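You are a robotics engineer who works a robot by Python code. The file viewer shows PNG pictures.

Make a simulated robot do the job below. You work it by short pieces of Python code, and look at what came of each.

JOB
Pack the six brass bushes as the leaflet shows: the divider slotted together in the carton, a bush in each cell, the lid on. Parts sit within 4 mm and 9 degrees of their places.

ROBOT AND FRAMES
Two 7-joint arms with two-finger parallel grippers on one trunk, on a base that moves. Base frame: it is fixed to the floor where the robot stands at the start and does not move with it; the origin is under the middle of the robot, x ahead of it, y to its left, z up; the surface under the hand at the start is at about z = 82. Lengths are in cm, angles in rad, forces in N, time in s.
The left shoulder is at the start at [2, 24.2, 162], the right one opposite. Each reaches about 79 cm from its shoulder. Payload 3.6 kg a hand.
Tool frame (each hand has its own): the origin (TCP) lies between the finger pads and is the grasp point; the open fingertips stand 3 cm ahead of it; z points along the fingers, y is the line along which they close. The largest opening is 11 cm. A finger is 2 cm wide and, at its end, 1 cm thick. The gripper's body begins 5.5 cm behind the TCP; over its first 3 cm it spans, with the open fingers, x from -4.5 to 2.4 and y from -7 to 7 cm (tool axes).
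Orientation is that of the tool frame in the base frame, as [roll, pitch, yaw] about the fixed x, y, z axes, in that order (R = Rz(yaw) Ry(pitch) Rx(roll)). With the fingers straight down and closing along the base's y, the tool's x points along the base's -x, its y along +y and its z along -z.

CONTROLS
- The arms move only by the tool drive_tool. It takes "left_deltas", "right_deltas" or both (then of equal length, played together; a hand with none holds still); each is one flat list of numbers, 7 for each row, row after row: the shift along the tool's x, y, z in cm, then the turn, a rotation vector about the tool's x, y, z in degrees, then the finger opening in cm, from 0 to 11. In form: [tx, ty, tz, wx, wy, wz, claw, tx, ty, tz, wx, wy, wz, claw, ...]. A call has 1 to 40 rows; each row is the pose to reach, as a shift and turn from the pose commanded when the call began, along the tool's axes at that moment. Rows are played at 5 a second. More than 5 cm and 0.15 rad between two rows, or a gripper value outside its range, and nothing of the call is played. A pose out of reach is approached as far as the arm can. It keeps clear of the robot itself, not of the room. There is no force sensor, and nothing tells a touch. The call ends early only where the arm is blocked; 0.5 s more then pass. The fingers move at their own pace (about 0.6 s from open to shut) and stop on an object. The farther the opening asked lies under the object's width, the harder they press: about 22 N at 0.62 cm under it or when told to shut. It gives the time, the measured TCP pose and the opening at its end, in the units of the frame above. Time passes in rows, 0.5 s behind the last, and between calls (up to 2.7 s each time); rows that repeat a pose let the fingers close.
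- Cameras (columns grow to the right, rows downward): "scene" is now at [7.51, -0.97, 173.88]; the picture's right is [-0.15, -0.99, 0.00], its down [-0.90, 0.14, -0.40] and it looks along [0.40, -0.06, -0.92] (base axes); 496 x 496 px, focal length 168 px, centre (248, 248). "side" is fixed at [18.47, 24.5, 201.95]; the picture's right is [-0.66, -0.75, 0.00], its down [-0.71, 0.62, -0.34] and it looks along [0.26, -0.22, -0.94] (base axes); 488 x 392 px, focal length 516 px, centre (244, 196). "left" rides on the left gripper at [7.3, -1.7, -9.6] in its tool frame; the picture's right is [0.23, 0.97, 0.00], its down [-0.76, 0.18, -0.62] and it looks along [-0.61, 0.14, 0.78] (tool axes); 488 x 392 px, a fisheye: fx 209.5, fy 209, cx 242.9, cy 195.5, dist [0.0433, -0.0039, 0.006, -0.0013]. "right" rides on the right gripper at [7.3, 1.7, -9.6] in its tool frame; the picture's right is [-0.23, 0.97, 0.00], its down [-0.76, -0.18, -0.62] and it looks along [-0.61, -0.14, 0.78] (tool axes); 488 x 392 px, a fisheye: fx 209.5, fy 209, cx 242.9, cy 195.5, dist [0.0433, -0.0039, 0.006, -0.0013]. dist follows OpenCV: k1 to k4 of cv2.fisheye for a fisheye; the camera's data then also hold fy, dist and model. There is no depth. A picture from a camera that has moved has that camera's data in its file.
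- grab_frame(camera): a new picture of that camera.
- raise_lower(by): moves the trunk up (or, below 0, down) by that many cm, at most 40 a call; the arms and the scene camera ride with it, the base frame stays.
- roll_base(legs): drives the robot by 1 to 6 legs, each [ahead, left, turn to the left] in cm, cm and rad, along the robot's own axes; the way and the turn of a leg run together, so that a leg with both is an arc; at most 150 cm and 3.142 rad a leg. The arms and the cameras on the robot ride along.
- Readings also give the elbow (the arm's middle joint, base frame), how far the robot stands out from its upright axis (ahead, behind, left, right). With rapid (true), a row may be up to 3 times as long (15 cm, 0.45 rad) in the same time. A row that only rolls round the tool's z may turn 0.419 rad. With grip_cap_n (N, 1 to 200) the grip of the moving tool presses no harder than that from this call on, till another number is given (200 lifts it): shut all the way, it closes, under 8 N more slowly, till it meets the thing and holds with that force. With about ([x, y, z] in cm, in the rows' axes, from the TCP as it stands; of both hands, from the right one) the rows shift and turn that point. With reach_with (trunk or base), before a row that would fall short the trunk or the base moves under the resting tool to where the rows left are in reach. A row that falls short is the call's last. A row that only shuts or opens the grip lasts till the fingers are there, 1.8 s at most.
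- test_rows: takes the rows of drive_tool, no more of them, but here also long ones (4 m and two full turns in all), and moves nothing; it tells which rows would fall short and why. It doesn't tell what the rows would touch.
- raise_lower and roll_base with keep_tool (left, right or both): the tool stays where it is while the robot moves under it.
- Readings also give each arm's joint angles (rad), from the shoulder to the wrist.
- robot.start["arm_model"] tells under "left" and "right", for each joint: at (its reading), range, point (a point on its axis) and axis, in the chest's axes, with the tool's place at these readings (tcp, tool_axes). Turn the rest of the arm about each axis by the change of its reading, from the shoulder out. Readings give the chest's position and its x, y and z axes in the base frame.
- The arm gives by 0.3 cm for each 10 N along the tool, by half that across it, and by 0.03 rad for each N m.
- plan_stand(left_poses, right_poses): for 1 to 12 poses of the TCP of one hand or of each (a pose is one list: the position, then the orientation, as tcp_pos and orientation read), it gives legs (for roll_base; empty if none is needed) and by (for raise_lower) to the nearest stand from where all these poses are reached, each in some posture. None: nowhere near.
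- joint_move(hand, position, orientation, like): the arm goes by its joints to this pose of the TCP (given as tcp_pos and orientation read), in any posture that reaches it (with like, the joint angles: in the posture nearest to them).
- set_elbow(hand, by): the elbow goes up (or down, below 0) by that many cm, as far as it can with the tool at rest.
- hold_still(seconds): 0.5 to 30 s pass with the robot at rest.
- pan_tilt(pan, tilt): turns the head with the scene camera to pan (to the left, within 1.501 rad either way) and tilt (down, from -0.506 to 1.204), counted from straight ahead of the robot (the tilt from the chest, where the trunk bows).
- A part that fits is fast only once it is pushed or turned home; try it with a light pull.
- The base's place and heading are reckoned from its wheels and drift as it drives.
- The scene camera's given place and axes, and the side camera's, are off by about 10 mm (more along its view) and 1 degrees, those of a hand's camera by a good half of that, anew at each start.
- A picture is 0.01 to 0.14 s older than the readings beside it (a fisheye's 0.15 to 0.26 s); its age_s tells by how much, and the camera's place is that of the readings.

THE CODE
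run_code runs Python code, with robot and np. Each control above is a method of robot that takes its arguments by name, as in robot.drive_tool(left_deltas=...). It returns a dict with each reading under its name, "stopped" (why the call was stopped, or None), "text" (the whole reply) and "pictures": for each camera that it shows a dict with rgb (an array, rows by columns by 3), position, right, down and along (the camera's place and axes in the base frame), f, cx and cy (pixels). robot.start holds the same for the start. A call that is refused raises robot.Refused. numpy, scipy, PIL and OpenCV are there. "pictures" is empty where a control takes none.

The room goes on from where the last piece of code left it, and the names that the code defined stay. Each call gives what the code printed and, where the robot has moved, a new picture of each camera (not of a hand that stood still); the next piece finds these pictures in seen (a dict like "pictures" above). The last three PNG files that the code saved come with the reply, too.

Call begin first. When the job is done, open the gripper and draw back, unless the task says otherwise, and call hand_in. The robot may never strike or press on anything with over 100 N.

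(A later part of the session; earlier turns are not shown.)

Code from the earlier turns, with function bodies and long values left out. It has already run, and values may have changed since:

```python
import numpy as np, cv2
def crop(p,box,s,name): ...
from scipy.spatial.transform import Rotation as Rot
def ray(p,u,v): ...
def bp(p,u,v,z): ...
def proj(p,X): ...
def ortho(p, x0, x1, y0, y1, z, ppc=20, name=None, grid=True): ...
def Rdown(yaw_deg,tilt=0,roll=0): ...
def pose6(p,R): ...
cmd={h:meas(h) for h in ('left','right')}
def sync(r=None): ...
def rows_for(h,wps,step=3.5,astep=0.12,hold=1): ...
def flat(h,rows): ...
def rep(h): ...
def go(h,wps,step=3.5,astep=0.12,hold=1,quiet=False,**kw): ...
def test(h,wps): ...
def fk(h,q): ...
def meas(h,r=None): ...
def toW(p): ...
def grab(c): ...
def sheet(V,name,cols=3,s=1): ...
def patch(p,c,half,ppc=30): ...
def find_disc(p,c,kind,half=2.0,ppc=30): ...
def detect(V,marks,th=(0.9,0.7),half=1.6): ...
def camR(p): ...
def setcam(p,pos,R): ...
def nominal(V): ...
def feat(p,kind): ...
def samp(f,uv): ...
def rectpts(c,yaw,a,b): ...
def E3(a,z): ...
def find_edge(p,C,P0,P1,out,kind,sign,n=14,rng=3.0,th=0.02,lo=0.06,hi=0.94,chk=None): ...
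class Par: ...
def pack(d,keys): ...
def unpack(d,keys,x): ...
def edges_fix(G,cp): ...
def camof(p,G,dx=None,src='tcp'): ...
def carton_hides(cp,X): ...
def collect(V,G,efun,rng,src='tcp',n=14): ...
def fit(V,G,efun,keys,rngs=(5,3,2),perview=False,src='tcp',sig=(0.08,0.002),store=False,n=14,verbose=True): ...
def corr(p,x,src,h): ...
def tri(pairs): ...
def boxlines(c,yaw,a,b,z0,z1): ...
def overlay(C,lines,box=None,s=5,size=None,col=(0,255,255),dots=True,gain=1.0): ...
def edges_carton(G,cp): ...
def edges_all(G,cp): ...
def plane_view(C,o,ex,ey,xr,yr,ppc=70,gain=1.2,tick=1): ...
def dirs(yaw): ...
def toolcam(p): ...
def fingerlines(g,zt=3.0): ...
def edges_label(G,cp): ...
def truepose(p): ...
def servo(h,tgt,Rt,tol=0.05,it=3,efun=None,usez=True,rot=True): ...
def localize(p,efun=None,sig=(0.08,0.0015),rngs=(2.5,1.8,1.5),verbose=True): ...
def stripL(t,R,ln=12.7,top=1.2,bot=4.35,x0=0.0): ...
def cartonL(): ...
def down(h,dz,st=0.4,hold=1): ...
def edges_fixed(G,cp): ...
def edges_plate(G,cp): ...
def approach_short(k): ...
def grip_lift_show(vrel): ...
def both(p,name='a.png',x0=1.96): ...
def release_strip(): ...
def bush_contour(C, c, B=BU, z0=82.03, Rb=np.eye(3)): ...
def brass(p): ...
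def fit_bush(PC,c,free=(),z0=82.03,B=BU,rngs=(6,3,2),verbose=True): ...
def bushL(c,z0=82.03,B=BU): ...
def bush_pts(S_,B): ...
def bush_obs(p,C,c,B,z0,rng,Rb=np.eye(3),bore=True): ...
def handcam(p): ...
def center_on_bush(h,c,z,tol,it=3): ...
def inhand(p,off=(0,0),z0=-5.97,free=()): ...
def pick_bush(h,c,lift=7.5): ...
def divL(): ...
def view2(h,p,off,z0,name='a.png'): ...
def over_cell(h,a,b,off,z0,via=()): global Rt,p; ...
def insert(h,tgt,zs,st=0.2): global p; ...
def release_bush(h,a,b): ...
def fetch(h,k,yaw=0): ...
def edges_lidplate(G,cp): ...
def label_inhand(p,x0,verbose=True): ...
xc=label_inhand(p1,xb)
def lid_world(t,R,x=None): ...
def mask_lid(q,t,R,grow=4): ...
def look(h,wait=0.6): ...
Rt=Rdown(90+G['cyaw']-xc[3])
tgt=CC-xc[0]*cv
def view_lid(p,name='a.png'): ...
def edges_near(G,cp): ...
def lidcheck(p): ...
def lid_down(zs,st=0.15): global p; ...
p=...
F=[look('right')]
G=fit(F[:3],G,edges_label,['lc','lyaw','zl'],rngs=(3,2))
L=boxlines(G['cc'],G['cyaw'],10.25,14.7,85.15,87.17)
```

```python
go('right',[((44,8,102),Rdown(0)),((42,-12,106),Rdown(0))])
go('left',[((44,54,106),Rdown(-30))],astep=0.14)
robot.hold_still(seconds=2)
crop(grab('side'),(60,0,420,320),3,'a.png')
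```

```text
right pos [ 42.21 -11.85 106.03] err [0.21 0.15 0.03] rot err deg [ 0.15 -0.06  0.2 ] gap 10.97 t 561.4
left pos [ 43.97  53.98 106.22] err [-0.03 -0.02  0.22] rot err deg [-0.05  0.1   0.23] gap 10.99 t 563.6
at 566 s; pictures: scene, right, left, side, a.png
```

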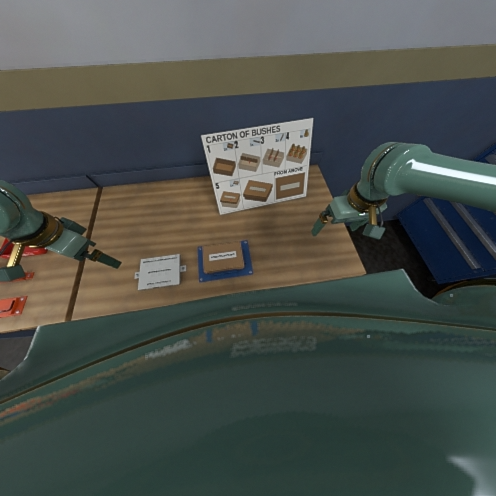

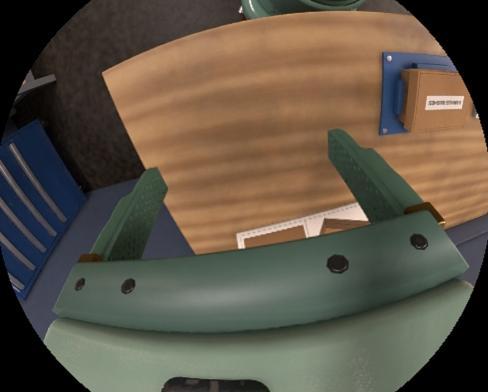

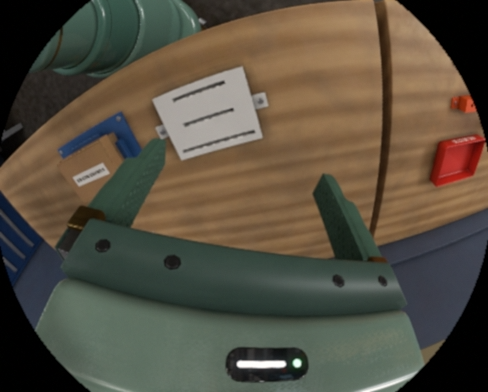

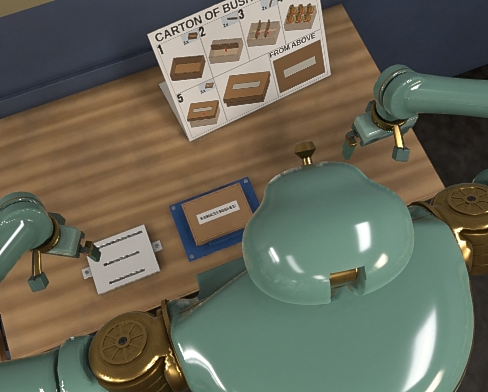

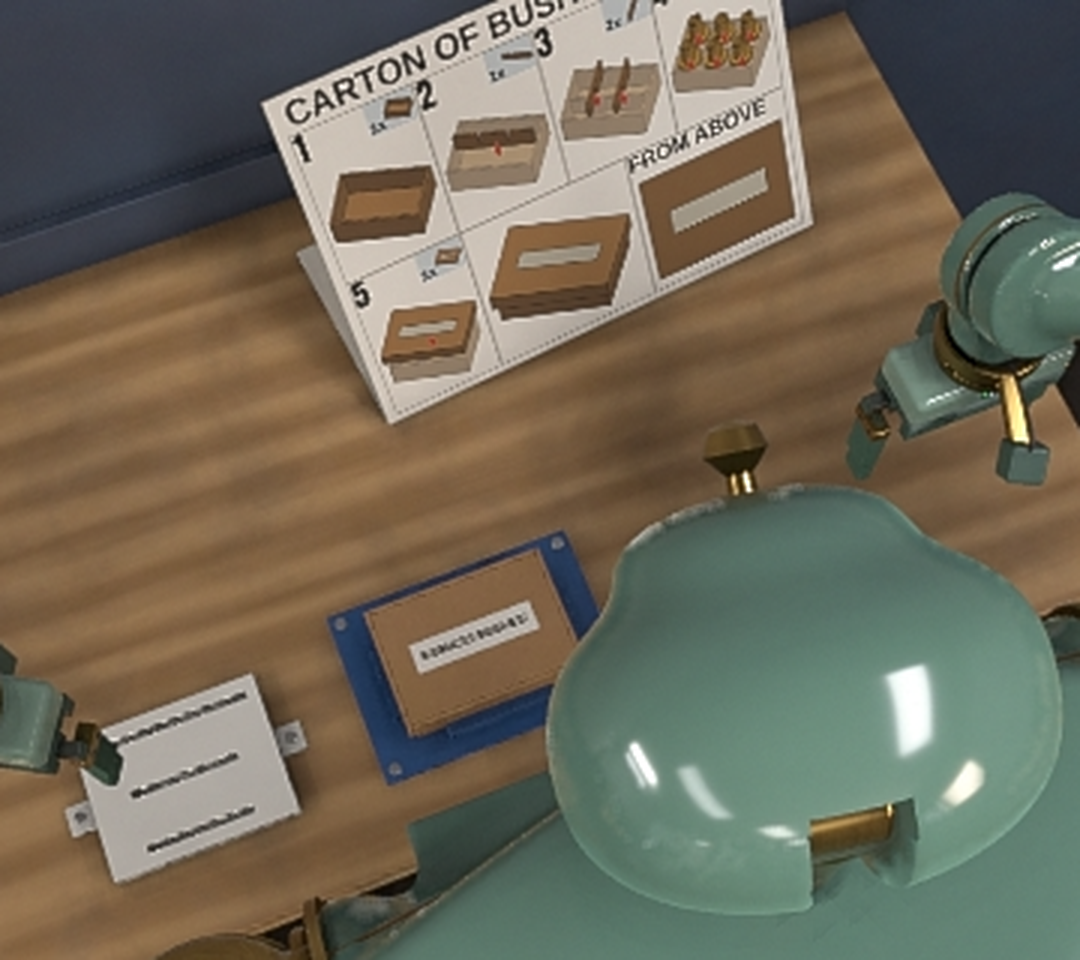

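Request:
hand_in()

```text
Handed in.
```

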